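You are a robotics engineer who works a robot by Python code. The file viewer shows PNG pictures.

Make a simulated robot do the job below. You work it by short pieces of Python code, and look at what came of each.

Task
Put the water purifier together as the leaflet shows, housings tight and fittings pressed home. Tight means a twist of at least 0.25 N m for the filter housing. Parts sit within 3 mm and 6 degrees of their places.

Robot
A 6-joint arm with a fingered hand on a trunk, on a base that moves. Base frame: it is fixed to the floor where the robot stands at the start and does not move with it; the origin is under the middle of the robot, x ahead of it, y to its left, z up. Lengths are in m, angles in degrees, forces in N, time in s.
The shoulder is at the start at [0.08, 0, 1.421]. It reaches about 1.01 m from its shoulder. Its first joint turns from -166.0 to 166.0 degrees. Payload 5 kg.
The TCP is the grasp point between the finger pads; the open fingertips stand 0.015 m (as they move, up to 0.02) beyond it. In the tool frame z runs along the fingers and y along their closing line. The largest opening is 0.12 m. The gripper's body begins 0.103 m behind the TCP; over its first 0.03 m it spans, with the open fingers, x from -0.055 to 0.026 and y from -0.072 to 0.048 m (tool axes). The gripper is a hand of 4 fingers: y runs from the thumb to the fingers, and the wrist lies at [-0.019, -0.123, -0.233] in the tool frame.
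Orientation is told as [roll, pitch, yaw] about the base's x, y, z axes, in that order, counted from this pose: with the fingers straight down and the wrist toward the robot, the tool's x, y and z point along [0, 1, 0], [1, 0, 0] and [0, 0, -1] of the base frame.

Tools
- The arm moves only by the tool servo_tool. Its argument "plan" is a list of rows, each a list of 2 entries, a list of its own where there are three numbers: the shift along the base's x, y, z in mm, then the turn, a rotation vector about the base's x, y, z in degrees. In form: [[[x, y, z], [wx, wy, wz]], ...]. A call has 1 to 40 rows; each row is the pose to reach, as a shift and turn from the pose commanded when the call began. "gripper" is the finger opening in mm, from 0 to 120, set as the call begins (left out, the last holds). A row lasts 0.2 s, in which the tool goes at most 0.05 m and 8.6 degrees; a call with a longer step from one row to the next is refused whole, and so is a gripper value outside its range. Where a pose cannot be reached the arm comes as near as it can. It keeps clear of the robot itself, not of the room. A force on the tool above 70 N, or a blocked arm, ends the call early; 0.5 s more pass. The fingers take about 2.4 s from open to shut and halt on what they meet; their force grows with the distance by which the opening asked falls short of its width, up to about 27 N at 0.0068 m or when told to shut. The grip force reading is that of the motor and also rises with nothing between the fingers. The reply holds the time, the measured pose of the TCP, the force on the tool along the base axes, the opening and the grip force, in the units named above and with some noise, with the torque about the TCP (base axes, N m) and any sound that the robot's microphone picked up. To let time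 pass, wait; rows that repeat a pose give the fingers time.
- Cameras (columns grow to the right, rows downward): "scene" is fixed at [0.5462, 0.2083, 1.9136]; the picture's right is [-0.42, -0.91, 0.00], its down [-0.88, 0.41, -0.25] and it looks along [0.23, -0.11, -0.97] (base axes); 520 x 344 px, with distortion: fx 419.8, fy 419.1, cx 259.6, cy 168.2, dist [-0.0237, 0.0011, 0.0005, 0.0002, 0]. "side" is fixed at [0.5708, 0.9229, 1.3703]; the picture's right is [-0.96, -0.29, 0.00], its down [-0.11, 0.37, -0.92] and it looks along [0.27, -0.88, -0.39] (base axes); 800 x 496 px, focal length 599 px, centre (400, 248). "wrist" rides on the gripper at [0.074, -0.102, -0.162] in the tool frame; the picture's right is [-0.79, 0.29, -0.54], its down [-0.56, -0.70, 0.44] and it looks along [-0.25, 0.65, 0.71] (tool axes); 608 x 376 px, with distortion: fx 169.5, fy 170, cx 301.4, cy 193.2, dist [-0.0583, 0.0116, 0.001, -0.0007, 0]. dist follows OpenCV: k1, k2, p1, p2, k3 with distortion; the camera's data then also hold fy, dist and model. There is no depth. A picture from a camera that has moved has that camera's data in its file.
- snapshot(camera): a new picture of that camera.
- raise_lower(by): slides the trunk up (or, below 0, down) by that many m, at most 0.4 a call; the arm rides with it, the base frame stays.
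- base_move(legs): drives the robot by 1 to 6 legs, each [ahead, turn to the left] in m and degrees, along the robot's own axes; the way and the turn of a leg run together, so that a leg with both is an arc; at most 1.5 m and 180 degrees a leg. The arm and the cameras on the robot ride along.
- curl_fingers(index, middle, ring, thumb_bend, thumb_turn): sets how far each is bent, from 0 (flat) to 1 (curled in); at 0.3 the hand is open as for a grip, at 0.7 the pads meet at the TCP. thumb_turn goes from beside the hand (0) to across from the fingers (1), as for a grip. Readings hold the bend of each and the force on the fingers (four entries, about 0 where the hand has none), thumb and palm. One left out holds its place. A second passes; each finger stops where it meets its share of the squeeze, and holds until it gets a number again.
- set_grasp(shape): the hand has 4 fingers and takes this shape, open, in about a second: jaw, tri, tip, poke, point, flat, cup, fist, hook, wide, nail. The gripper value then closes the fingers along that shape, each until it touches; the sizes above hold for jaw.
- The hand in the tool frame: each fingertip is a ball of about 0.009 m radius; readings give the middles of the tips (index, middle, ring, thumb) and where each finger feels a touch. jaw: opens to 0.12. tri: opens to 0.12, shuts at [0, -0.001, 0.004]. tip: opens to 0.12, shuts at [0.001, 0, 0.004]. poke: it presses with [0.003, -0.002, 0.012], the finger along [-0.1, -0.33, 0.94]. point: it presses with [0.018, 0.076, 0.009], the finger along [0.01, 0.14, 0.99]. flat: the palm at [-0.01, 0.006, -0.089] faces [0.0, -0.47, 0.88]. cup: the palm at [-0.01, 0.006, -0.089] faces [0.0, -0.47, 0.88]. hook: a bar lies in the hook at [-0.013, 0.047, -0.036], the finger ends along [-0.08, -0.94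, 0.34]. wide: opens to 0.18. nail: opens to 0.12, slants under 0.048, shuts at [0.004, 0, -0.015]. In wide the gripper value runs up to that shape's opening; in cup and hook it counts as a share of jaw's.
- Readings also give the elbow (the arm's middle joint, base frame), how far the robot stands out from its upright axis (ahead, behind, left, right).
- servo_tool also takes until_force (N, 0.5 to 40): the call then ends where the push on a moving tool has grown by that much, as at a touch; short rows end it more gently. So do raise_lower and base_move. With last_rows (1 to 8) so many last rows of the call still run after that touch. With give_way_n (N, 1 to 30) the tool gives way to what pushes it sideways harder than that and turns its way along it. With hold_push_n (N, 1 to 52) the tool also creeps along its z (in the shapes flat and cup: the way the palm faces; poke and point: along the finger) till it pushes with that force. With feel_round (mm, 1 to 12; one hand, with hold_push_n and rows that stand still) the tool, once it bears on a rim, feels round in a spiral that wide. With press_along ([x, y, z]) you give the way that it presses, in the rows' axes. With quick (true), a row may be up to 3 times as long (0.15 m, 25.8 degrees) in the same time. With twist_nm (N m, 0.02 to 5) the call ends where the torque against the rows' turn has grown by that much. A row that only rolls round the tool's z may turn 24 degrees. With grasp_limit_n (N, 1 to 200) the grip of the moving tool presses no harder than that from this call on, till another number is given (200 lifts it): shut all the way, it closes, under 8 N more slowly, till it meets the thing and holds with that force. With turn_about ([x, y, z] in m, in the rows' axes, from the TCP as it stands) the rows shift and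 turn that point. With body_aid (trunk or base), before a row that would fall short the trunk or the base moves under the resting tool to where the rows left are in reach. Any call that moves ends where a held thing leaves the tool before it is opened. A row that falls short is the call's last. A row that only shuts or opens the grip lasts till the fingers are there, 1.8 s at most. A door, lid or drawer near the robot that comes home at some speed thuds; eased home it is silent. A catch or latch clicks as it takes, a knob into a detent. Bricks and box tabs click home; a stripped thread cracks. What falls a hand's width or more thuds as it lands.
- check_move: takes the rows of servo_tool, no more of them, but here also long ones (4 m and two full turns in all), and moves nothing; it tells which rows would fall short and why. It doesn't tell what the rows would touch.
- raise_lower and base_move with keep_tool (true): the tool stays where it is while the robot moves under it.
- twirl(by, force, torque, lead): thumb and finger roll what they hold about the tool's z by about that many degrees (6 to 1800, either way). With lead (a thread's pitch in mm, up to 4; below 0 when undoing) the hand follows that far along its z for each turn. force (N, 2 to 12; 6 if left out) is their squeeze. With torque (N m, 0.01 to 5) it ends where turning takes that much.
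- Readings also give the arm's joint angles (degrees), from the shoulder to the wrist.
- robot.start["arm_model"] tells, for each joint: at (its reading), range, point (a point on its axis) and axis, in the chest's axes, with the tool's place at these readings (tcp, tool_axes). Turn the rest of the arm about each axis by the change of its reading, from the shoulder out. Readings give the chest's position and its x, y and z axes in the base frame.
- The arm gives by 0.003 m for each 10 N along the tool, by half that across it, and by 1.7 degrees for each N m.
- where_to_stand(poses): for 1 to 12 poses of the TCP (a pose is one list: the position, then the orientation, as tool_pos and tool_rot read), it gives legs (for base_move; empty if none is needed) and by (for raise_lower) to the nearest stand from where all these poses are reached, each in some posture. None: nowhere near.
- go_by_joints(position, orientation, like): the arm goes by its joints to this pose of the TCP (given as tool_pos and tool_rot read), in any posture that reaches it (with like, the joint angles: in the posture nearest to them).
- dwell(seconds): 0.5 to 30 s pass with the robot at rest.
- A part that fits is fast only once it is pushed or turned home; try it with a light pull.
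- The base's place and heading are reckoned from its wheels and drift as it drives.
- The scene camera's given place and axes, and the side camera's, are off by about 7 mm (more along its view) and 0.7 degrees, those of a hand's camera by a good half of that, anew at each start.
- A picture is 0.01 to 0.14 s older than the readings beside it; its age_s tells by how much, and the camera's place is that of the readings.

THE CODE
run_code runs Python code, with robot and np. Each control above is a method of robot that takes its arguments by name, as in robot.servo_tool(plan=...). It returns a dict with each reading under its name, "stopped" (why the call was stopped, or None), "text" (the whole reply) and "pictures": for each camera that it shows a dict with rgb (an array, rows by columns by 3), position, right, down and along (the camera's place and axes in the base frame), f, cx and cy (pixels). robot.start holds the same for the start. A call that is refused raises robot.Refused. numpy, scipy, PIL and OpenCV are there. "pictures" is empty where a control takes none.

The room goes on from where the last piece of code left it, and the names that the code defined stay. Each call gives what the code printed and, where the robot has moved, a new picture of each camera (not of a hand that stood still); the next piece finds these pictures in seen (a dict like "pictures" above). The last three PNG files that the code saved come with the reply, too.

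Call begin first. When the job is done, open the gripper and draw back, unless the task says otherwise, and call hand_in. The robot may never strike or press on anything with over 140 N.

Request:
begin()

```text
The code runs in /workdir/runs/start0.
clock: 0.0
tool_pos: [0.6813, -0.215, 1.1805]
tool_rot: [0.0, 0.1, -0.1]
ft_force: [0.3, -0.6, 0.3]
torque: [0.01, 0.01, 0.01]
width: 0.1198
grip_force: 0.0
shape: jaw
bend: [0.3, 0.3, 0.3, 0.3, 0.97]
finger forces: [0.0, 0.0, 0.0, 0.0, 0.1, 0.0]
fingertips: [[0.0084, 0.0676, 0.0038], [-0.0145, 0.0686, 0.0048], [-0.0361, 0.0691, -0.0002], [0.0, -0.0688, 0.0022]]
joint angles: [26.0, 43.9, 0.0, 102.0, 16.4, -111.0, -15.3]
elbow: [0.3594, -0.1341, 1.155]
trunk travel left (down, up): [-0.7, 0.14]
robot x, y, heading: [0.0012, -0.0019, -0.0]
stands out: [0.774, 0.296, 0.338, 0.338]
chest position: [-0.0003, -0.0004, 1.4208]
chest axes: [[1.0, 0.0, -0.0001], [0.0, 1.0, 0.0001], [0.0001, -0.0001, 1.0]]
at 0 s; pictures: scene, wrist, side
```

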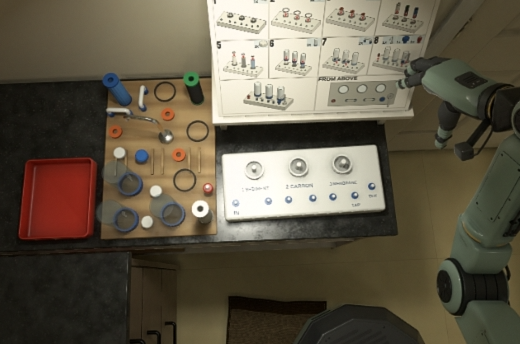

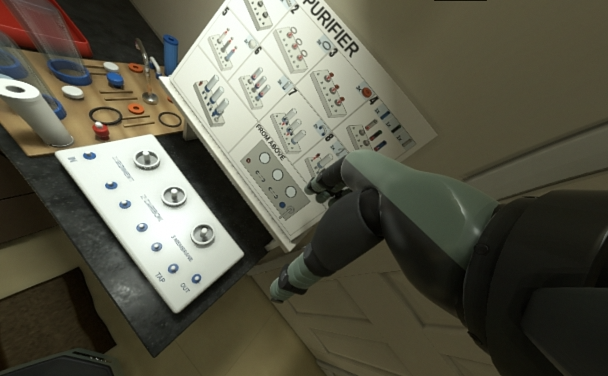

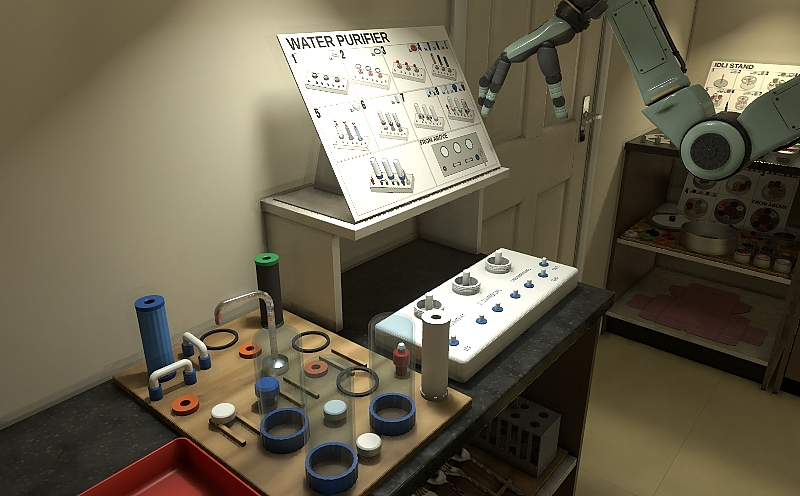

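```python
import numpy as np, cv2, json
from PIL import Image
print(robot.start.keys())
for k,v in robot.start.items():
    if k not in('pictures','text'): print(k, v)
P=robot.start['pictures']
for c in P:
    print(c,{k:v for k,v in P[c].items() if k!='rgb'})
def up(img,box,s,name):
    x0,y0,x1,y1=box
    im=cv2.resize(img[y0:y1,x0:x1],None,fx=s,fy=s,interpolation=cv2.INTER_CUBIC)
    Image.fromarray(im).save(name)
up(P['side']['rgb'],(260,10,520,240),4,'a.png')
up(P['scene']['rgb'],(200,0,450,130),5,'b.png')
up(P['scene']['rgb'],(90,60,230,250),6,'c.png')
```

```text
dict_keys(['stopped', 'text', 'clock', 'tool_pos', 'tool_rot', 'ft_force', 'torque', 'width', 'grip_force', 'shape', 'bend', 'finger forces', 'fingertips', 'joint angles', 'elbow', 'trunk travel left (down, up)', 'robot x, y, heading', 'stands out', 'chest position', 'chest axes', 'pictures', 'arm_model'])
stopped None
clock 0.0
tool_pos [0.6813, -0.215, 1.1805]
tool_rot [0.0, 0.1, -0.1]
ft_force [0.3, -0.6, 0.3]
torque [0.01, 0.01, 0.01]
width 0.1198
grip_force 0.0
shape jaw
bend [0.3, 0.3, 0.3, 0.3, 0.97]
finger forces [0.0, 0.0, 0.0, 0.0, 0.1, 0.0]
fingertips [[0.0084, 0.0676, 0.0038], [-0.0145, 0.0686, 0.0048], [-0.0361, 0.0691, -0.0002], [0.0, -0.0688, 0.0022]]
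joint angles [26.0, 43.9, 0.0, 102.0, 16.4, -111.0, -15.3]
elbow [0.3594, -0.1341, 1.155]
trunk travel left (down, up) [-0.7, 0.14]
robot x, y, heading [0.0012, -0.0019, -0.0]
stands out [0.774, 0.296, 0.338, 0.338]
chest position [-0.0003, -0.0004, 1.4208]
chest axes [[1.0, 0.0, -0.0001], [0.0, 1.0, 0.0001], [0.0001, -0.0001, 1.0]]
arm_model {'at': [25.99, 43.88, 0.0, 102.03, 16.39, -110.98, -15.27], 'range': [[-164.0, 164.0], [-66.0, 124.0], [0.0, 0.0], [2.0, 147.0], [-164.0, 164.0], [-115.0, 115.0], [-172.0, 172.0]], 'point': [[0.0798, 0.0001, 0.1051], [0.0798, 0.0001, 0.0001], [0.156, -0.037, -0.0879], [0.3586, -0.1358, -0.2665], [0.4422, -0.1765, -0.1981], [0.5586, -0.2333, -0.0067], [0.6008, -0.2333, -0.0626]], 'axis': [[0.0001, -0.0001, -1.0], [-0.4382, -0.8989, 0.0], [0.0, 0.0, 0.0], [-0.4382, -0.8989, 0.0], [0.5038, -0.2456, 0.8282], [-0.2104, -0.9647, -0.1581], [0.6019, -0.0004, -0.7986]], 'slides': [False, False, False, False, False, False, False], 'tcp': [0.6816, -0.214, -0.2397], 'tool_axes': [[0.0002, 1.0, -0.0004], [1.0, -0.0002, 0.0001], [0.0001, -0.0004, -1.0]]}
scene {'position': array([0.5462, 0.2083, 1.9136]), 'right': array([-0.4208, -0.9071,  0.    ]), 'down': array([-0.8778,  0.4072, -0.2523]), 'along': array([ 0.2288, -0.1062, -0.9677]), 'f': 419.8, 'cx': 259.6, 'cy': 168.2, 'fy': 419.1, 'dist': array([-0.0237,  0.0011,  0.0005,  0.0002,  0.    ]), 'model': 'radial', 'age_s': 0.124}
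wrist {'position': array([ 0.5804, -0.1402,  1.3422]), 'right': array([ 0.2882, -0.7893,  0.5421]), 'down': array([-0.7009, -0.5596, -0.4423]), 'along': array([ 0.6524, -0.2525, -0.7146]), 'f': 169.5, 'cx': 301.4, 'cy': 193.2, 'fy': 170.0, 'dist': array([-0.0583,  0.0116,  0.001 , -0.0007,  0.    ]), 'model': 'radial', 'age_s': 0.035}
side {'position': array([0.5708, 0.9229, 1.3703]), 'right': array([-0.9566, -0.2913,  0.    ]), 'down': array([-0.1134,  0.3723, -0.9211]), 'along': array([ 0.2683, -0.8812, -0.3892]), 'f': 598.8, 'cx': 400.0, 'cy': 248.0, 'age_s': 0.097}
at 0 s; pictures: a.png, b.png, c.png
```

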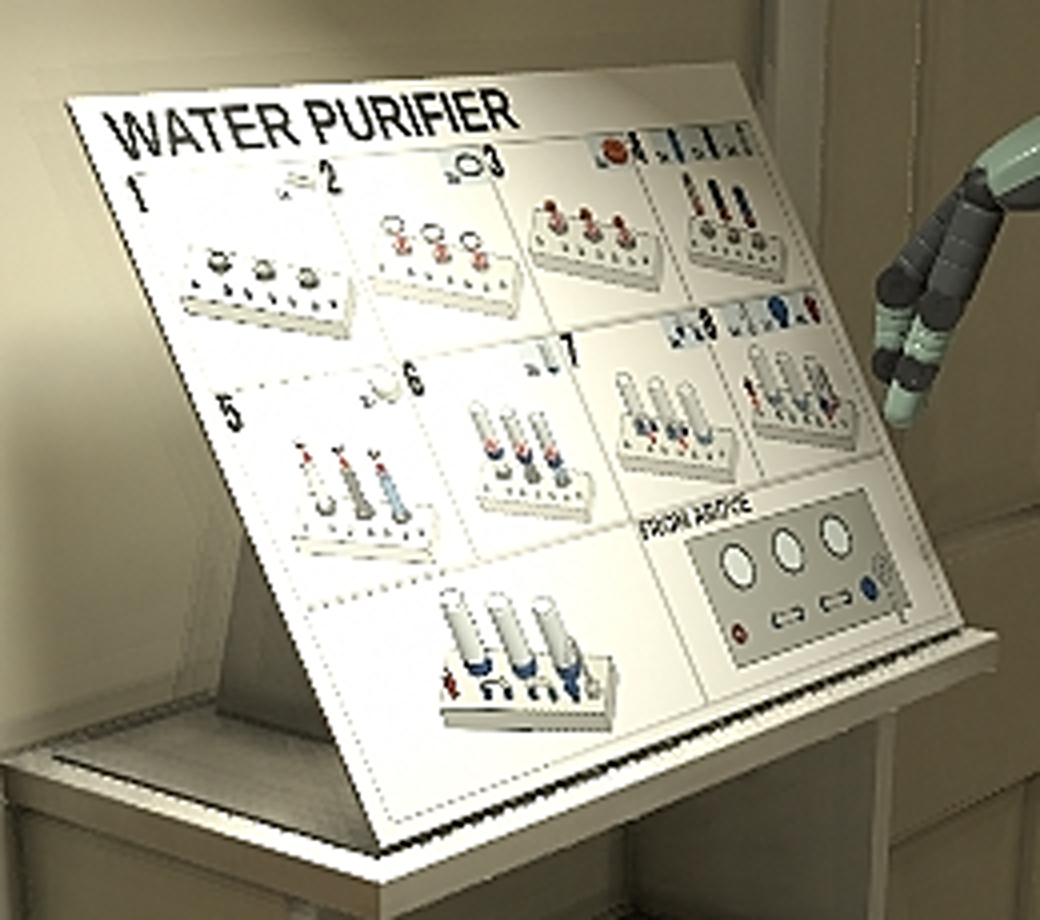

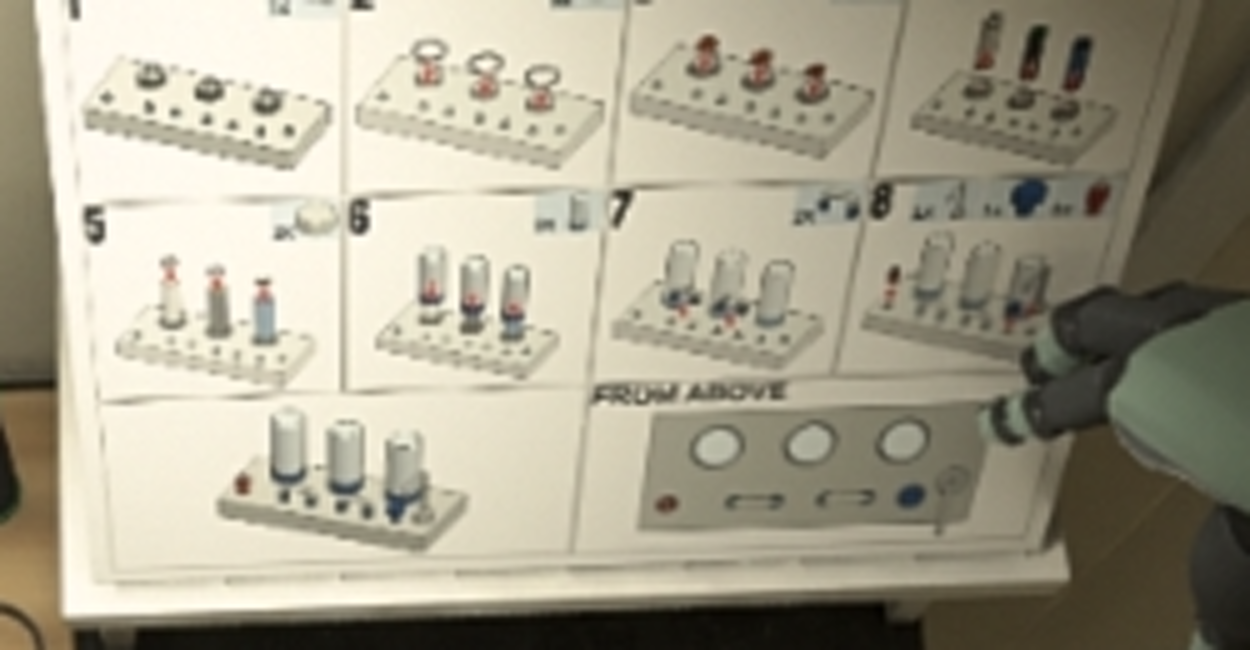

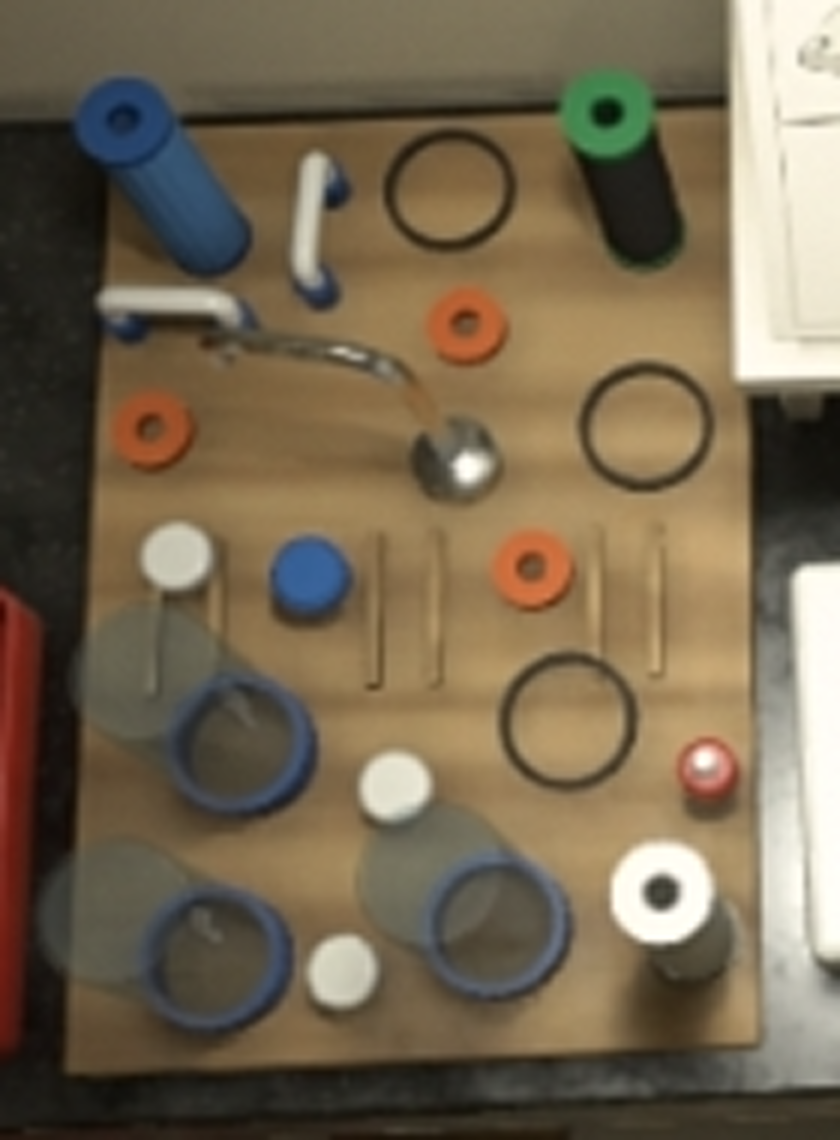

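```python
from scipy.spatial.transform import Rotation as Rot
from scipy.optimize import least_squares
np.set_printoptions(precision=4,suppress=True,linewidth=160)
def K_of(c):
    return np.array([[c['f'],0,c['cx']],[0,c.get('fy',c['f']),c['cy']],[0,0,1.]]), np.array(c.get('dist',np.zeros(5)),float)
def Rc(c): return np.array([c['right'],c['down'],c['along']],float)
def proj(c,X):
    X=np.atleast_2d(np.array(X,float)); K,d=K_of(c)
    Y=(X-c['position'])@Rc(c).T
    x=Y[:,0]/Y[:,2]; y=Y[:,1]/Y[:,2]; r2=x*x+y*y
    k1,k2,p1,p2,k3=d
    rad=1+k1*r2+k2*r2*r2+k3*r2**3
    xd=x*rad+2*p1*x*y+p2*(r2+2*x*x); yd=y*rad+p1*(r2+2*y*y)+2*p2*x*y
    return np.stack([K[0,0]*xd+K[0,2],K[1,1]*yd+K[1,2]],1)
def ray(c,uv):
    uv=np.atleast_2d(np.array(uv,float)); K,d=K_of(c)
    n=cv2.undistortPointsIter(uv.reshape(-1,1,2),K,d,None,None,(cv2.TERM_CRITERIA_COUNT|cv2.TERM_CRITERIA_EPS,100,1e-10)).reshape(-1,2)
    v=np.c_[n,np.ones(len(n))]@Rc(c)
    return v/np.linalg.norm(v,axis=1,keepdims=True)
def onz(c,uv,z):
    v=ray(c,uv); t=(z-c['position'][2])/v[:,2]
    return (c['position']+v*t[:,None]).squeeze()
def tri(*obs):
    A=np.zeros((3,3));b=np.zeros(3)
    for c,uv in obs:
        v=ray(c,uv)[0]; M=np.eye(3)-np.outer(v,v); A+=M; b+=M@c['position']
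    X=np.linalg.solve(A,b)
    return X,[np.round(proj(c,X)[0]-uv,1) for c,uv in obs]
sc,sd,wr=P['scene'],P['side'],P['wrist']
pairs={'blue top':((110.3,79.5),(149,302)),'green top':((190.8,78.5),(266.5,258.5)),'white top':((199.8,208.3),(436,317)),
'or1':((115,131),(185,403)),'or2':((167.5,113.5),(250,348)),'or3':((178.5,154.3),(316,367)),
'cap1':((119.3,152.3),(223,410)),'cap3':((147,221.5),(369,440)),'red':((207.5,187),(401,345)),
'in':((235.5,201.5),(454,337)),'out':((372,185),(545,258)),'sp1':((253.5,168),(429,297)),'sp3':((342.5,162),(499,251))}
for k,(a,b) in pairs.items(): print(k,*tri((sc,a),(sd,b)))
up(sd['rgb'],(100,230,490,496),3,'a.png')
up(sd['rgb'],(370,230,620,400),5,'b.png')
up(sc['rgb'],(210,130,400,240),6,'c.png')
```

```text
blue top [1.1096 0.3378 0.9915] [array([2.2, 2.1]), array([-4.8, -2.1])]
green top [1.0292 0.1614 0.9912] [array([2. , 2.4]), array([-4.3, -1.8])]
white top [0.7297 0.2653 0.9907] [array([1.6, 2.7]), array([-5.2, -1.5])]
or1 [1.0327 0.3923 0.882 ] [array([1.9, 2. ]), array([-5.1, -1.9])]
or2 [1.0194 0.2502 0.8823] [array([1.9, 2.3]), array([-4.6, -1.8])]
or3 [0.9037 0.2666 0.8816] [array([1.7, 2.3]), array([-4.8, -1.7])]
cap1 [0.9695 0.4005 0.8912] [array([1.9, 2.1]), array([-5.1, -1.8])]
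cap3 [0.7744 0.4006 0.8924] [array([1.5, 2.3]), array([-5.4, -1.7])]
red [0.7856 0.2326 0.9187] [array([1.4, 2.2]), array([-4.1, -1.3])]
in [0.7224 0.1857 0.9163] [array([1.8, 3.2]), array([-5.8, -1.6])]
out [ 0.6188 -0.1297  0.9206] [array([1.8, 3.5]), array([-5.1, -1. ])]
sp1 [0.7767 0.1135 0.9366] [array([1.5, 2.5]), array([-4.2, -1.2])]
sp3 [ 0.6978 -0.0852  0.9432] [array([1.6, 3. ]), array([-4.3, -1. ])]
at 0 s; pictures: a.png, b.png, c.png
```

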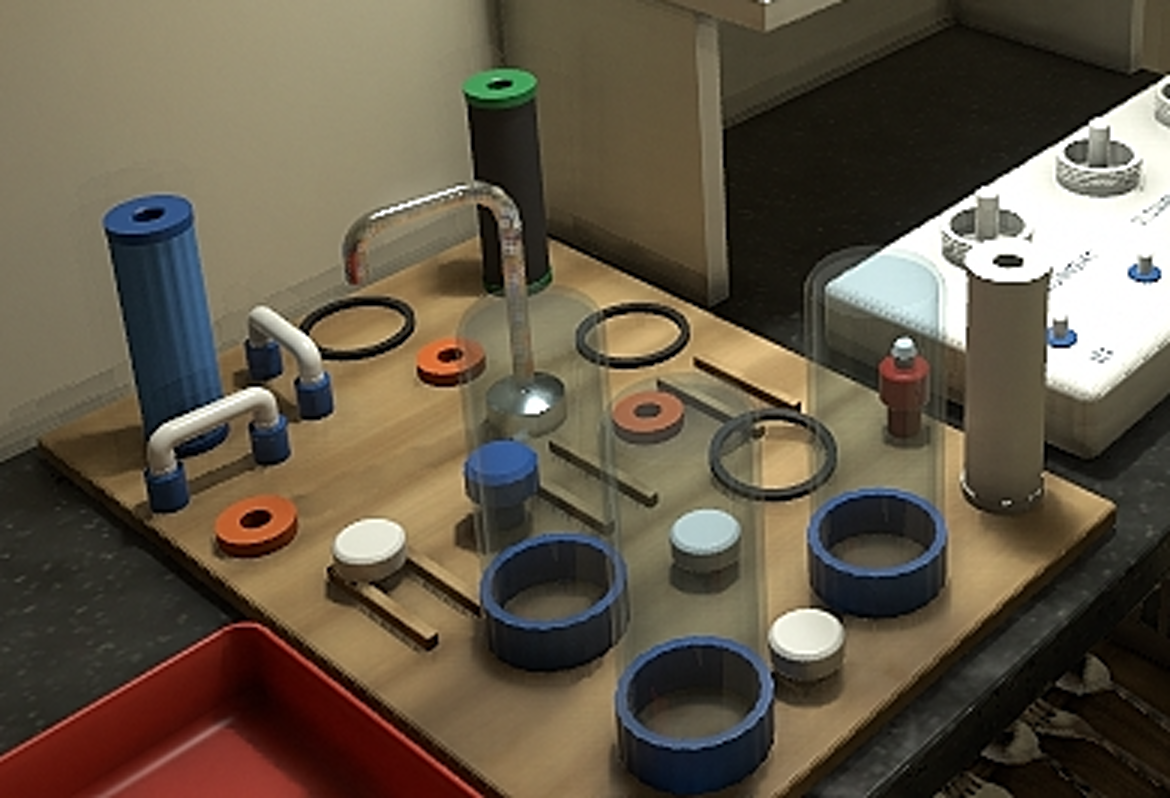

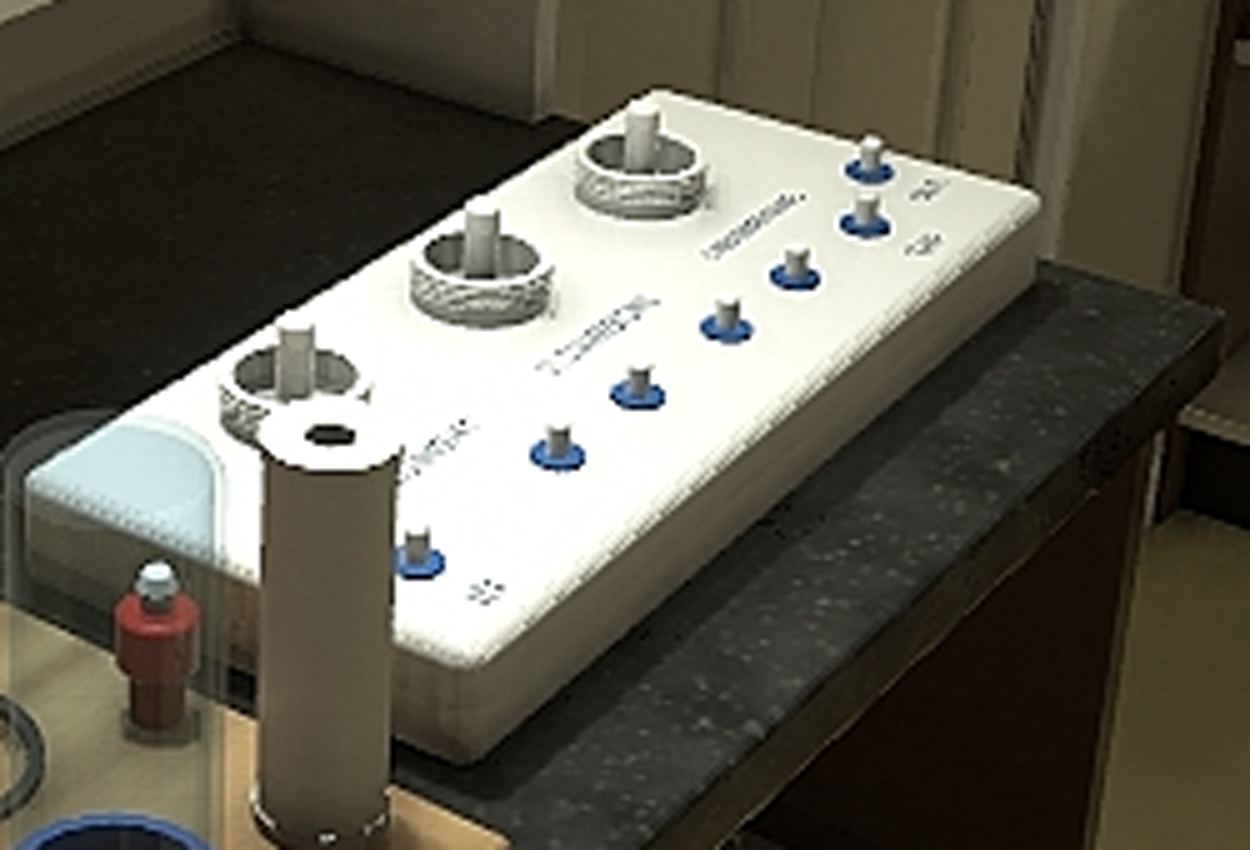

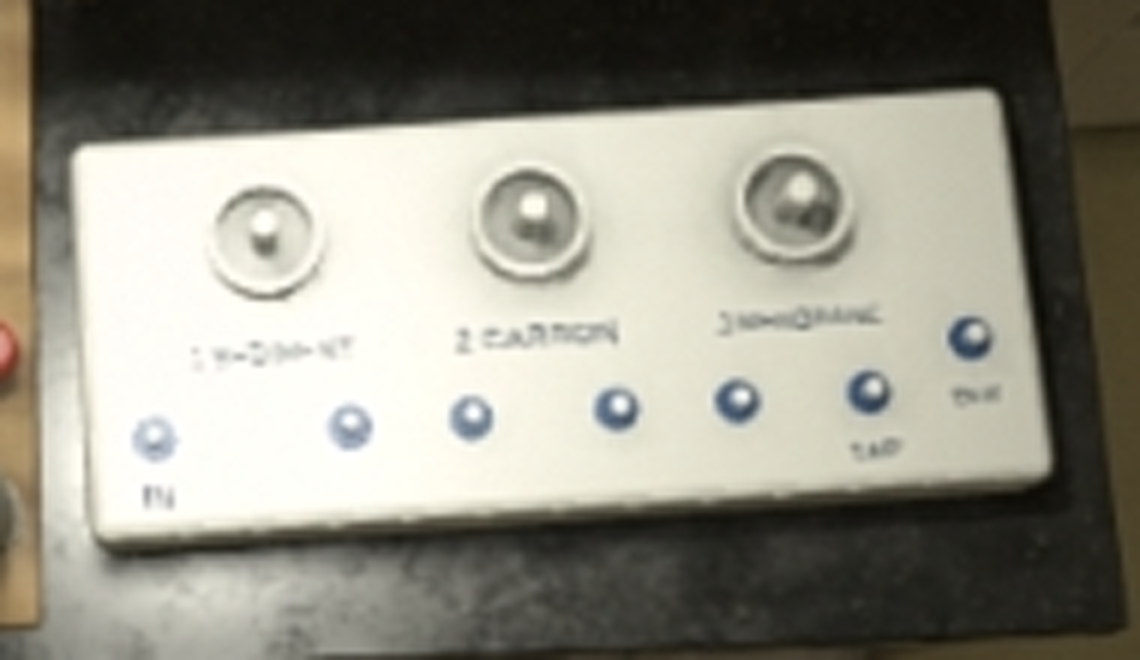

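```python
Ua=np.array([-0.369,-0.929,0]);Ua/=np.linalg.norm(Ua);Va=np.cross([0,0,1],Ua)
def uv(X): X=np.array(X); return np.round(np.stack([X@Ua,X@Va,X[...,2]],-1),3)
print(Ua,Va)
for k,(a,b) in {'shelfL':((212.3,120.5),(355,227)),'shelfR':((413,112),(509,168.5)),'leafBL':((214,117),(355,222)),'counterR':((397.5,234),(615,293)),'boardFR':((216.3,234),(471,398)),'baseFL':((226,219),(464,362)),'baseFR':((385,208),(578,269))}.items():
    X,e=tri((sc,a),(sd,b)); print(k,X,uv(X),e)
X,e=tri((wr,(437,135)),(sd,(444,26))); print('leaf TR',X,uv(X),e)
for k,a,z in [('side counter corner',(130,253),0.865),('side counter edge',(127,340),0.865),('handle',(176,330),0.75),('cab',(177,268),0.1),('mat TL',(228,296),0),('mat TR',(326,302),0),('front edge L',(130,252),0.865),('robot',(355,305),0.25),('tray',(98,158),0.9),('wall',(100,80),0.87),('wall2',(200,77),0.87)]:
    X=onz(sc,a,z); print(k,X,uv(X))
up(sc['rgb'],(0,170,520,344),2.5,'a.png')
up(wr['rgb'],(0,0,608,376),2,'b.png')
up(sd['rgb'],(400,250,800,496),3,'c.png')
```

```text
[-0.3691 -0.9294  0.    ] [ 0.9294 -0.3691  0.    ]
shelfL [0.8794 0.161  1.0608] [-0.474  0.758  1.061] [array([2.3, 3.1]), array([-5.2, -2. ])]
shelfR [ 0.7118 -0.2453  1.055 ] [-0.035  0.752  1.055] [array([2.5, 4.6]), array([-5.6, -1.3])]
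leafBL [0.8823 0.1547 1.0663] [-0.469  0.763  1.066] [array([2.5, 3.4]), array([-5.6, -2.1])]
counterR [ 0.4866 -0.1484  0.8577] [-0.042  0.507  0.858] [array([1.6, 3.5]), array([-5.3, -0.7])]
boardFR [0.6788 0.2611 0.8721] [-0.493  0.534  0.872] [array([1.2, 2.3]), array([-4.5, -1.2])]
baseFL [0.6975 0.2239 0.902 ] [-0.466  0.566  0.902] [array([1.3, 2.5]), array([-4.7, -1.3])]
baseFR [ 0.5572 -0.1368  0.9029] [-0.079  0.568  0.903] [array([1.6, 3.3]), array([-4.8, -0.8])]
leaf TR [ 0.8556 -0.3114  1.3156] [-0.026  0.91   1.316] [array([-1.3,  0.8]), array([-0., -1.])]
side counter corner [0.7325 0.4732 0.865 ] [-0.71   0.506  0.865]
side counter edge [0.5468 0.5507 0.865 ] [-0.714  0.305  0.865]
handle [0.5164 0.4628 0.75  ] [-0.621  0.309  0.75 ]
cab [0.7268 0.5079 0.1   ] [-0.74   0.488  0.1  ]
mat TL [0.5322 0.367  0.    ] [-0.538  0.359  0.   ]
mat TR [ 0.3293 -0.0102  0.    ] [-0.112  0.31   0.   ]
front edge L [0.7348 0.4723 0.865 ] [-0.71   0.509  0.865]
robot [ 0.3014 -0.0763  0.25  ] [-0.04   0.308  0.25 ]
tray [0.9815 0.4553 0.9   ] [-0.785  0.744  0.9  ]
wall [1.2028 0.3843 0.87  ] [-0.801  0.976  0.87 ]
wall2 [1.0951 0.1329 0.87  ] [-0.528  0.969  0.87 ]
at 0 s; pictures: a.png, b.png, c.png
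```

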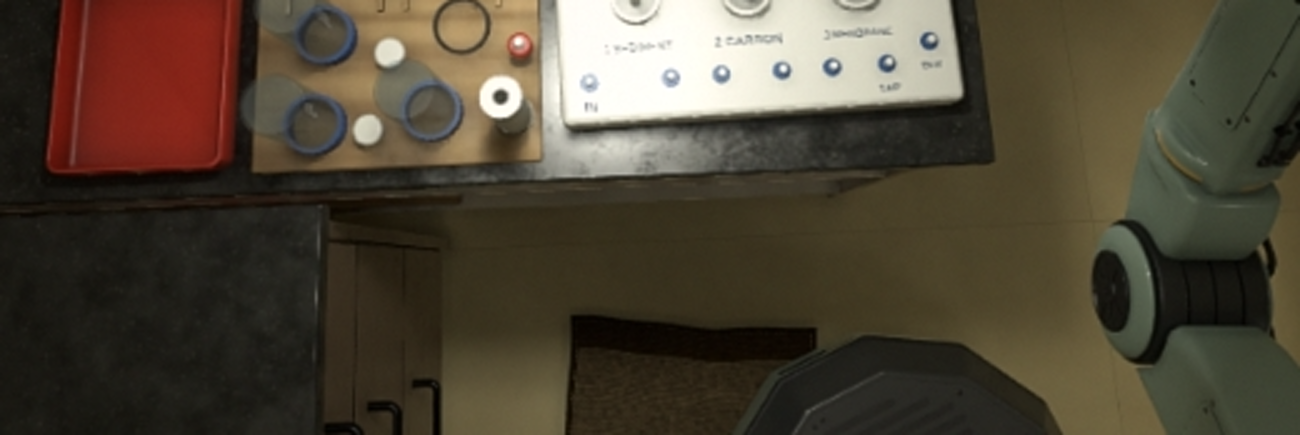

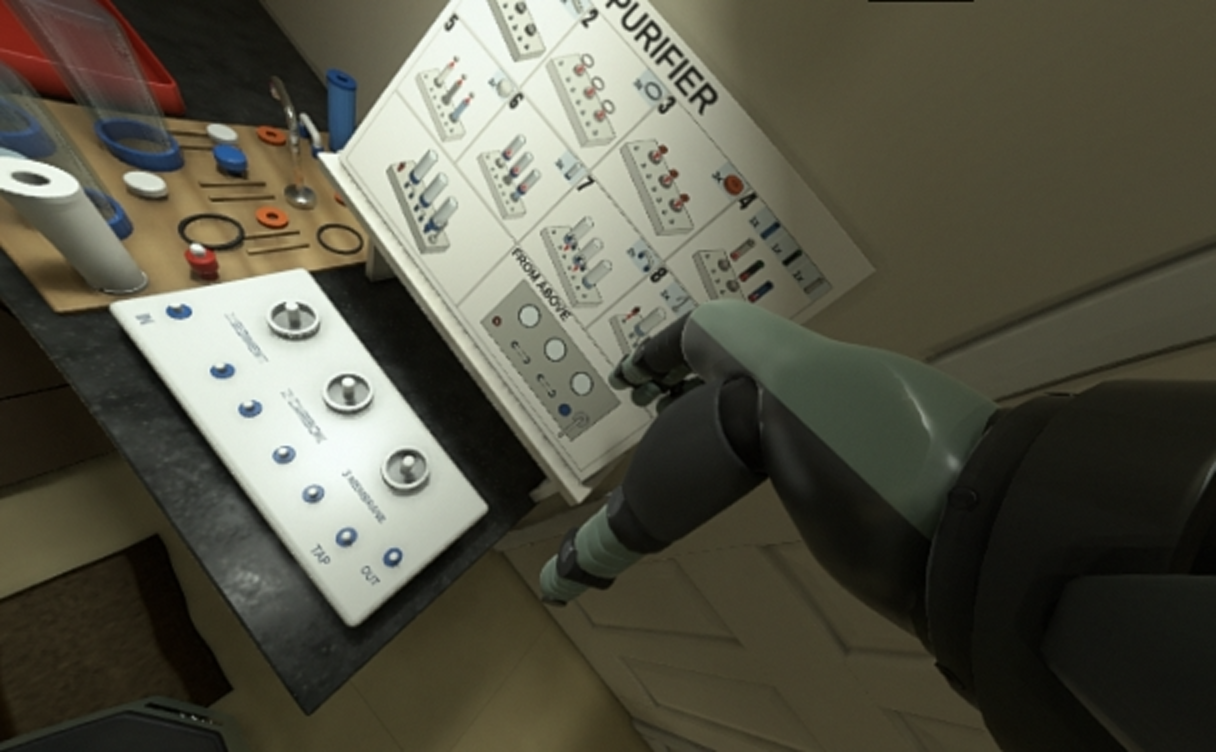

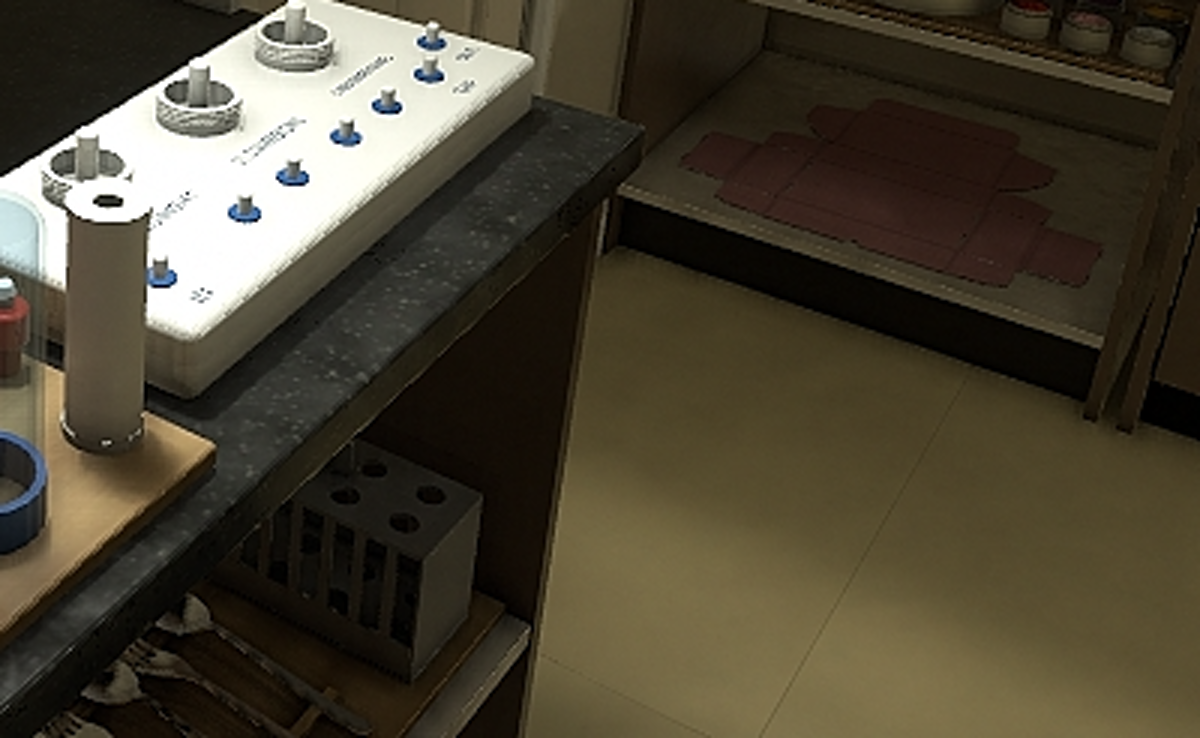

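```python
R0=np.array([[0,1,0],[1,0,0],[0,0,-1.]]).T
def Rof(rpy): return Rot.from_euler('xyz',rpy,degrees=True).as_matrix()@R0
def rpy_of(R): return Rot.from_matrix(R@R0.T).as_euler('xyz',degrees=True)
last=dict(robot.start)
LOG=[]
def upd(r):
    global last
    last=r; LOG.append({k:v for k,v in r.items() if k not in('pictures',)})
    return r
def pos(): return np.array(last['tool_pos'],float)
def rot(): return Rof(last['tool_rot'])
def st(r=None,tag=''):
    r=r or last
    print(tag,'pos',r['tool_pos'],'rot',r['tool_rot'],'F',r['ft_force'],'T',r['torque'],'w',r['width'],'g',r['grip_force'],'ff',r['finger forces'],'stop',r['stopped'])
def rows_to(p,R=None,step=0.03,astep=6.0,hold=0,p0=None,Rs=None):
    p0=pos() if p0 is None else p0; Rs=rot() if Rs is None else Rs
    d=np.array(p,float)-p0
    w=np.zeros(3) if R is None else Rot.from_matrix(R@Rs.T).as_rotvec(degrees=True)
    n=int(max(1,np.ceil(np.linalg.norm(d)/step),np.ceil(np.linalg.norm(w)/astep)))
    rows=[[(d*1000*(i+1)/n).tolist(),(w*(i+1)/n).tolist()] for i in range(n)]
    return rows+[rows[-1]]*hold
def servo(rows,**kw): return upd(robot.servo_tool(plan=rows,**kw))
def move(p,R=None,step=0.03,astep=6.0,hold=0,**kw):
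    rows=rows_to(p,R,step,astep,hold)
    assert len(rows)<=40,len(rows)
    r=servo(rows,**kw)
    if r['stopped'] and 'until_force' not in kw: print('STOPPED',r['stopped'])
    return r
def check(p,R=None):
    r=robot.check_move(plan=rows_to(p,R,0.05,8)); return r['text']
# arm model
AM=robot.start['arm_model']
def fk(q):
    Rr=np.eye(3);t=np.zeros(3);pts=[]
    for i in range(7):
        a=np.array(AM['axis'][i],float);p=np.array(AM['point'][i],float)
        pts.append(Rr@p+t)
        if np.linalg.norm(a)<.5: continue
        Ri=Rot.from_rotvec(a/np.linalg.norm(a)*np.radians(q[i]-AM['at'][i])).as_matrix()
        t=Rr@(p-Ri@p)+t; Rr=Rr@Ri
    return Rr@np.array(AM['tcp'])+t, Rr@np.array(AM['tool_axes']).T, pts
def ik(p,R,chest=None,q0=None,Rch=None):
    chest=np.array(last['chest position']) if chest is None else np.array(chest)
    Rch=np.array(last['chest axes']).T if Rch is None else Rch
    q0=np.array(last['joint angles'] if q0 is None else q0,float)
    idx=[0,1,3,4,5,6]
    def f(x):
        q=q0.copy();q[idx]=x; a,b,_=fk(q)
        return np.r_[(Rch@a+chest-p)*10,Rot.from_matrix(Rch@b@R.T).as_rotvec()]
    rg=np.array(AM['range'])[idx]
    s=least_squares(f,np.clip(q0[idx],rg[:,0]+.1,rg[:,1]-.1),bounds=(rg[:,0],rg[:,1]))
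    q=q0.copy();q[idx]=s.x; pts=fk(q)[2]
    return np.round(q,0),round(float(np.linalg.norm(s.fun)),3),np.round(Rch@pts[3]+chest,3)
print(check([0.50,-0.15,1.10],Rof([0,0,0])))
print(ik(np.array([0.47,-0.1,1.15]),Rof([0,0,0]),chest=[0,0,1.56]))
r=move([0.62,-0.215,1.13],Rof([0,0,0])); st(); print(r['text'])
```

```text
would fall short: row 2, 3, 4, 5 (row 2: joint 5 at its end (1 is at the shoulder); short by 0.008 m and 0.0 degrees; the last pose is in reach with the trunk moved by 0.05 m; with body_aid the robot looks for a place from which the rows are in reach)
fingertips at the last pose, as now bent (base frame): [[0.568, -0.141, 1.097], [0.569, -0.163, 1.096], [0.569, -0.185, 1.101], [0.431, -0.149, 1.098]]
(array([  24.,    0.,    0.,  139.,   15., -104.,  -16.]), 0.0, array([ 0.116, -0.016,  1.153]))
 pos [0.6203, -0.2132, 1.1311] rot [0.0, 0.0, -0.1] F [0.3, 0.4, 0.0] T [0.01, 0.02, -0.01] w 0.1198 g 0.0 ff [0.0, 0.0, 0.1, 0.1, 0.0, 0.0] stop None
clock: 1.2
tool_pos: [0.6203, -0.2132, 1.1311]
tool_rot: [0.0, 0.0, -0.1]
ft_force: [0.3, 0.4, 0.0]
torque: [0.01, 0.02, -0.01]
width: 0.1198
grip_force: 0.0
shape: jaw
bend: [0.3, 0.3, 0.3, 0.3, 0.97]
finger forces: [0.0, 0.0, 0.1, 0.1, 0.0, 0.0]
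fingertips: [[0.0084, 0.0676, 0.0038], [-0.0145, 0.0686, 0.0048], [-0.0361, 0.0691, -0.0002], [0.0, -0.0688, 0.0022]]
joint angles: [29.1, 33.4, 0.0, 112.8, 18.4, -111.7, -17.0]
elbow: [0.3043, -0.1241, 1.1015]
joints allow a turn about the tool's z of: [60.0, -20.0]
trunk travel left (down, up): [-0.7, 0.14]
robot x, y, heading: [0.0012, -0.0019, -0.0]
stands out: [0.713, 0.296, 0.338, 0.338]
chest position: [-0.0002, -0.0005, 1.4208]
chest axes: [[1.0, 0.0, -0.0002], [0.0, 1.0, 0.0001], [0.0002, -0.0001, 1.0]]
at 1 s; pictures: scene, wrist, side
```

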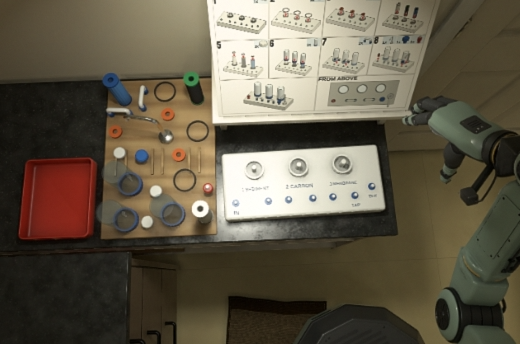

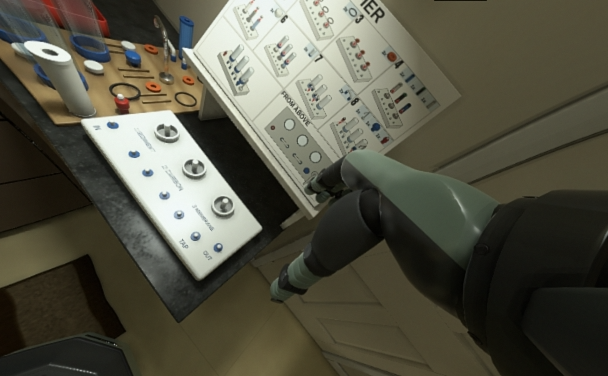

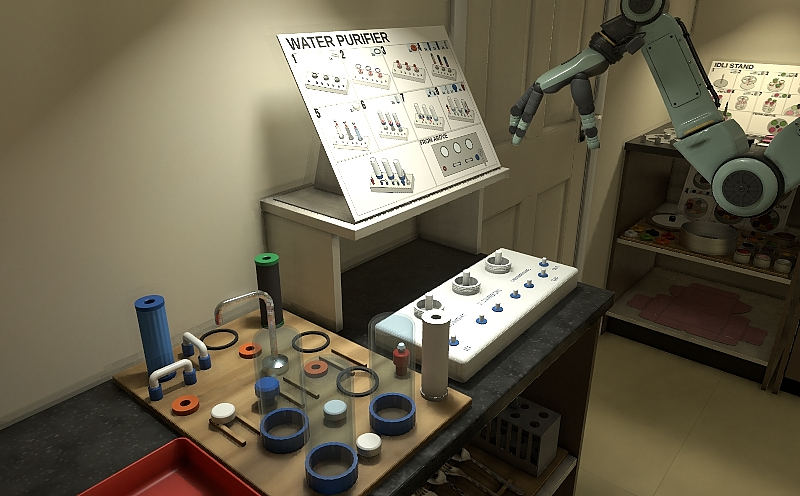

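```python
A=[]
for i in range(8):
    r=upd(robot.dwell(seconds=0.5)); A.append(r['tool_pos']+r['tool_rot']+r['ft_force']+r['torque']+r['robot x, y, heading']+r['chest position'])
A=np.array(A); print(A.mean(0)); print(A.std(0))
r=upd(robot.raise_lower(by=0.135)); st()
print(check([0.46,-0.1,1.14],Rof([0,0,-10])))
for p in ([0.46,-0.1,1.14],[0.5,-0.1,1.14]): print(ik(np.array(p),Rof([0,0,-10])))
```

```text
[ 0.6203 -0.2131  1.1314  0.      0.1    -0.1    -0.075   0.425  -0.0625  0.0025  0.0037  0.0025  0.0012 -0.0019  0.     -0.0004 -0.0004  1.4208]
[0.     0.     0.     0.     0.     0.     0.5629 0.192  0.6744 0.012  0.02   0.0156 0.     0.     0.     0.     0.     0.    ]
 pos [0.6209, -0.2115, 1.2644] rot [0.0, 0.2, -0.1] F [-0.4, 0.4, 0.0] T [-0.03, 0.0, 0.0] w 0.1198 g 0.0 ff [0.0, 0.0, 0.1, 0.1, 0.0, 0.0] stop None
every row is in reach
fingertips at the last pose, as now bent (base frame): [[0.528, -0.106, 1.138], [0.525, -0.127, 1.137], [0.522, -0.149, 1.142], [0.392, -0.09, 1.139]]
(array([  21.,   -3.,    0.,  141.,    7., -102.,   -8.]), 0.0, array([ 0.097, -0.006,  1.146]))
(array([  18.,    2.,    0.,  136.,    5., -101.,   -6.]), 0.0, array([ 0.13 , -0.016,  1.149]))
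at 7 s; pictures: scene, wrist, side
```

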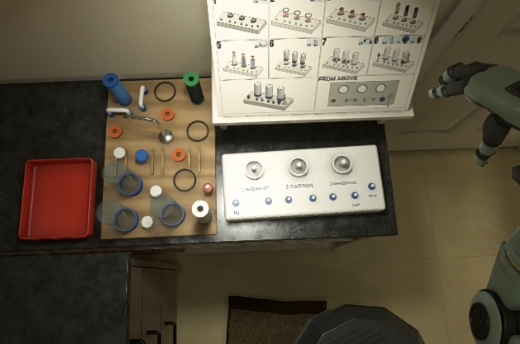

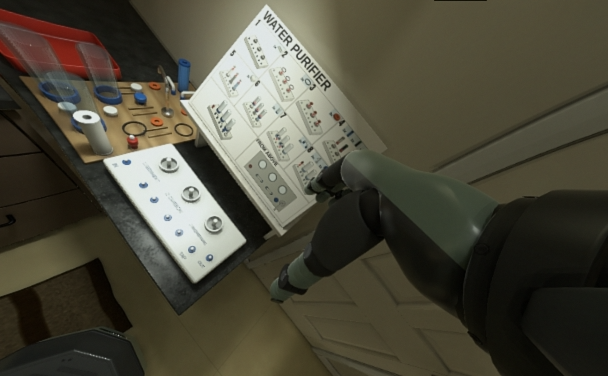

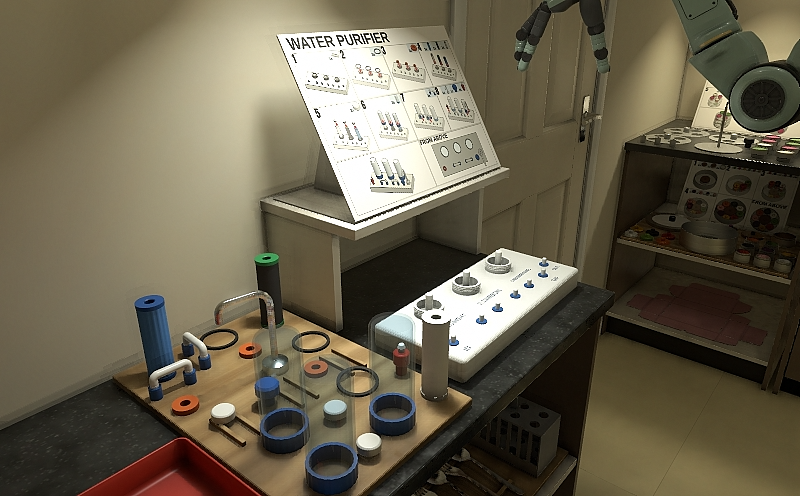

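```python
r=move([0.47,-0.12,1.16],Rof([0,0,-10])); st()
tgt=-0.31*Ua+0.125*Va; print(tgt)
d=np.hypot(*tgt[:2]); a=np.degrees(np.arctan2(tgt[1],tgt[0])); print(d,a)
r=upd(robot.base_move(legs=[[0,float(a)],[float(d),0]])); print(r['text'])
```

```text
pos [0.4682, -0.1232, 1.1609] rot [0.0, -0.4, -9.8] F [0.6, 0.1, 0.2] T [-0.02, 0.0, -0.04] w 0.1198 g 0.1 ff [0.0, 0.0, 0.0, 0.0, 0.0, 0.0] stop None
[0.2306 0.242  0.    ]
0.33425289826716537 46.37639611748412
clock: 14.6
tool_pos: [0.6451, 0.5073, 1.1606]
tool_rot: [0.0, -0.2, 37.0]
ft_force: [0.2, 0.9, 0.4]
torque: [0.0, 0.03, 0.06]
width: 0.1198
grip_force: 0.0
shape: jaw
bend: [0.3, 0.3, 0.3, 0.3, 0.97]
finger forces: [0.0, 0.1, 0.0, 0.0, 0.0, 0.0]
fingertips: [[0.0084, 0.0676, 0.0038], [-0.0145, 0.0686, 0.0048], [-0.0361, 0.0691, -0.0002], [0.0, -0.0688, 0.0022]]
joint angles: [24.5, 1.5, 0.0, 140.5, 9.2, -105.4, -9.3]
elbow: [0.3311, 0.3232, 1.1468]
trunk travel left (down, up): [-0.835, 0.005]
robot x, y, heading: [0.2345, 0.2455, 47.0]
stands out: [0.561, 0.296, 0.338, 0.338]
chest position: [0.236, 0.2495, 1.5549]
chest axes: [[0.6849, 0.7287, -0.002], [-0.7287, 0.6849, 0.0], [0.0014, 0.0014, 1.0]]
at 15 s; pictures: scene, wrist, side
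```

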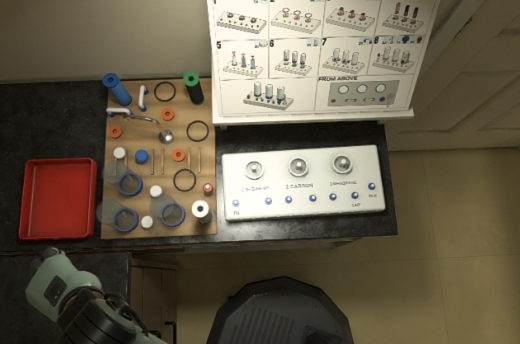

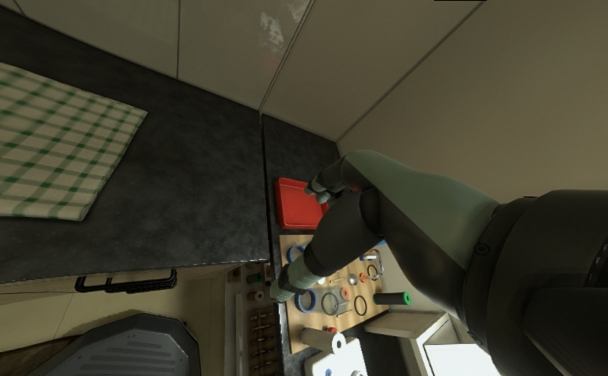

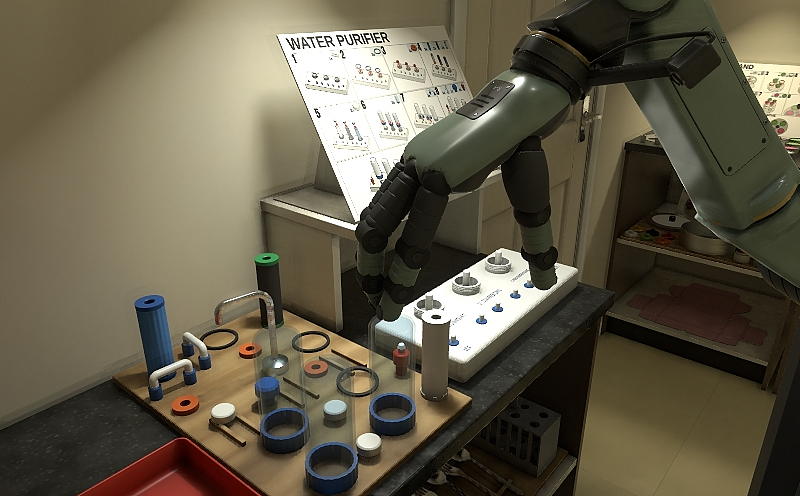

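```python
r=upd(robot.base_move(legs=[[0,-55]])); print(r['text'])
print(uv(pos()))
```

```text
clock: 18.0
tool_pos: [0.677, 0.0555, 1.162]
tool_rot: [-0.1, -0.5, -18.7]
ft_force: [-1.0, -0.5, 0.0]
torque: [0.04, 0.01, -0.02]
width: 0.1198
grip_force: 0.1
shape: jaw
bend: [0.3, 0.3, 0.3, 0.3, 0.97]
finger forces: [0.0, 0.1, 0.0, 0.0, 0.0, 0.0]
fingertips: [[0.0084, 0.0676, 0.0038], [-0.0145, 0.0686, 0.0048], [-0.0361, 0.0691, -0.0002], [0.0, -0.0688, 0.0022]]
joint angles: [24.5, 1.4, 0.0, 140.5, 9.2, -105.3, -9.3]
elbow: [0.3522, 0.2062, 1.1469]
trunk travel left (down, up): [-0.835, 0.005]
robot x, y, heading: [0.2318, 0.2468, -9.0]
stands out: [0.559, 0.296, 0.338, 0.338]
chest position: [0.2349, 0.2465, 1.5554]
chest axes: [[0.9881, -0.1537, -0.0001], [0.1537, 0.9881, -0.0001], [0.0001, 0.0001, 1.0]]
[-0.301  0.609  1.162]
at 18 s; pictures: scene, wrist, side
```

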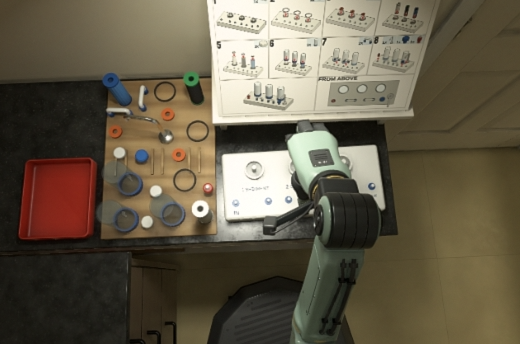

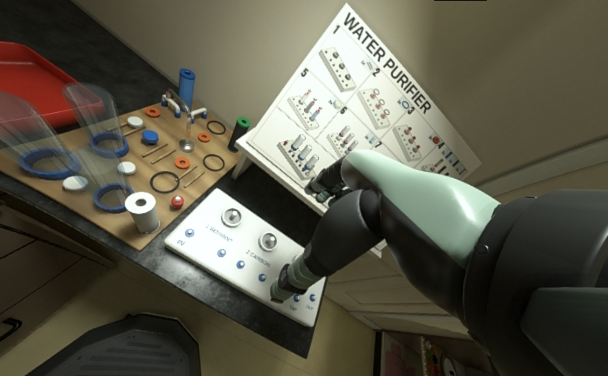

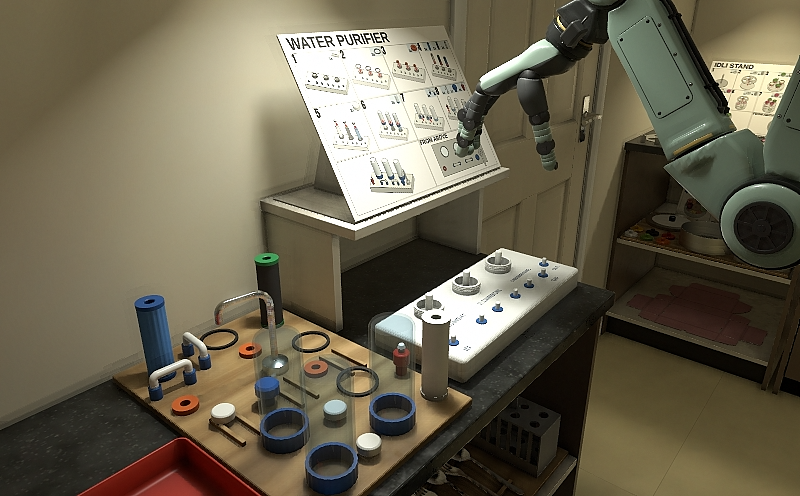

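```python
YAW0=np.degrees(np.arctan2(Va[1],Va[0])); print(YAW0)
def W(u,v,z): return u*Ua+v*Va+np.array([0,0,z])
def Ry(psi,roll=0,pitch=0): return Rof([roll,pitch,YAW0+psi])
SH={}
def snap(name=None,cam='wrist'):
    r=robot.snapshot(camera=cam); c=dict(r['pictures'][cam]); c['tp']=pos(); c['tR']=rot()
    if name: SH[name]=c
    return c
def virt(c,center,dist_dir=None,size=(900,700),scale=None,fov=0.2,upv=(0,0,1),img=None):
    # re-project picture to a virtual camera at the same place looking at center; fov = width in m at center
    center=np.array(center,float); a=center-c['position']; D=np.linalg.norm(a); a/=D
    r_=np.cross(a,upv); r_/=np.linalg.norm(r_); d_=np.cross(a,r_)
    f=size[0]/fov*D
    xs,ys=np.meshgrid(np.arange(size[0]),np.arange(size[1]))
    X=c['position']+a+((xs.ravel()-size[0]/2)/f)[:,None]*r_+((ys.ravel()-size[1]/2)/f)[:,None]*d_
    m=proj(c,X).astype(np.float32).reshape(size[1],size[0],2)
    out=cv2.remap(c['rgb'] if img is None else img,m[...,0],m[...,1],cv2.INTER_CUBIC)
    vc=dict(position=c['position'],right=r_,down=d_,along=a,f=f,cx=size[0]/2,cy=size[1]/2,rgb=out)
    return vc
def plane(c,o,ex,ey,w,h,ppm):
    xs,ys=np.meshgrid(np.arange(int(w*ppm)),np.arange(int(h*ppm)))
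    X=np.array(o)+(xs.ravel()/ppm)[:,None]*ex+(ys.ravel()/ppm)[:,None]*ey
    m=proj(c,X).astype(np.float32).reshape(xs.shape+(2,))
    return cv2.remap(c['rgb'],m[...,0],m[...,1],cv2.INTER_CUBIC)
def save(im,n): Image.fromarray(np.ascontiguousarray(im)).save(n)
Ldown=W(0,-0.147,-0.25);Ldown/=np.linalg.norm(Ldown); Ltl=W(-0.48,0.92,1.333)
def leaf(c,n): save(plane(c,Ltl,Ua,Ldown,0.48,0.33,2800),n)
p=W(-0.20,0.67,1.15)
print(check(p,Ry(-45))); print(ik(p,Ry(-45)))
```

```text
-21.663039862419414
every row is in reach
fingertips at the last pose, as now bent (base frame): [[0.733, -0.122, 1.144], [0.713, -0.132, 1.143], [0.693, -0.14, 1.148], [0.671, 0.001, 1.147]]
(array([  22.,   10.,    0.,  127.,  -21., -104.,   24.]), 0.0, array([0.407, 0.178, 1.161]))
at 18 s; pictures: scene, wrist, side
```

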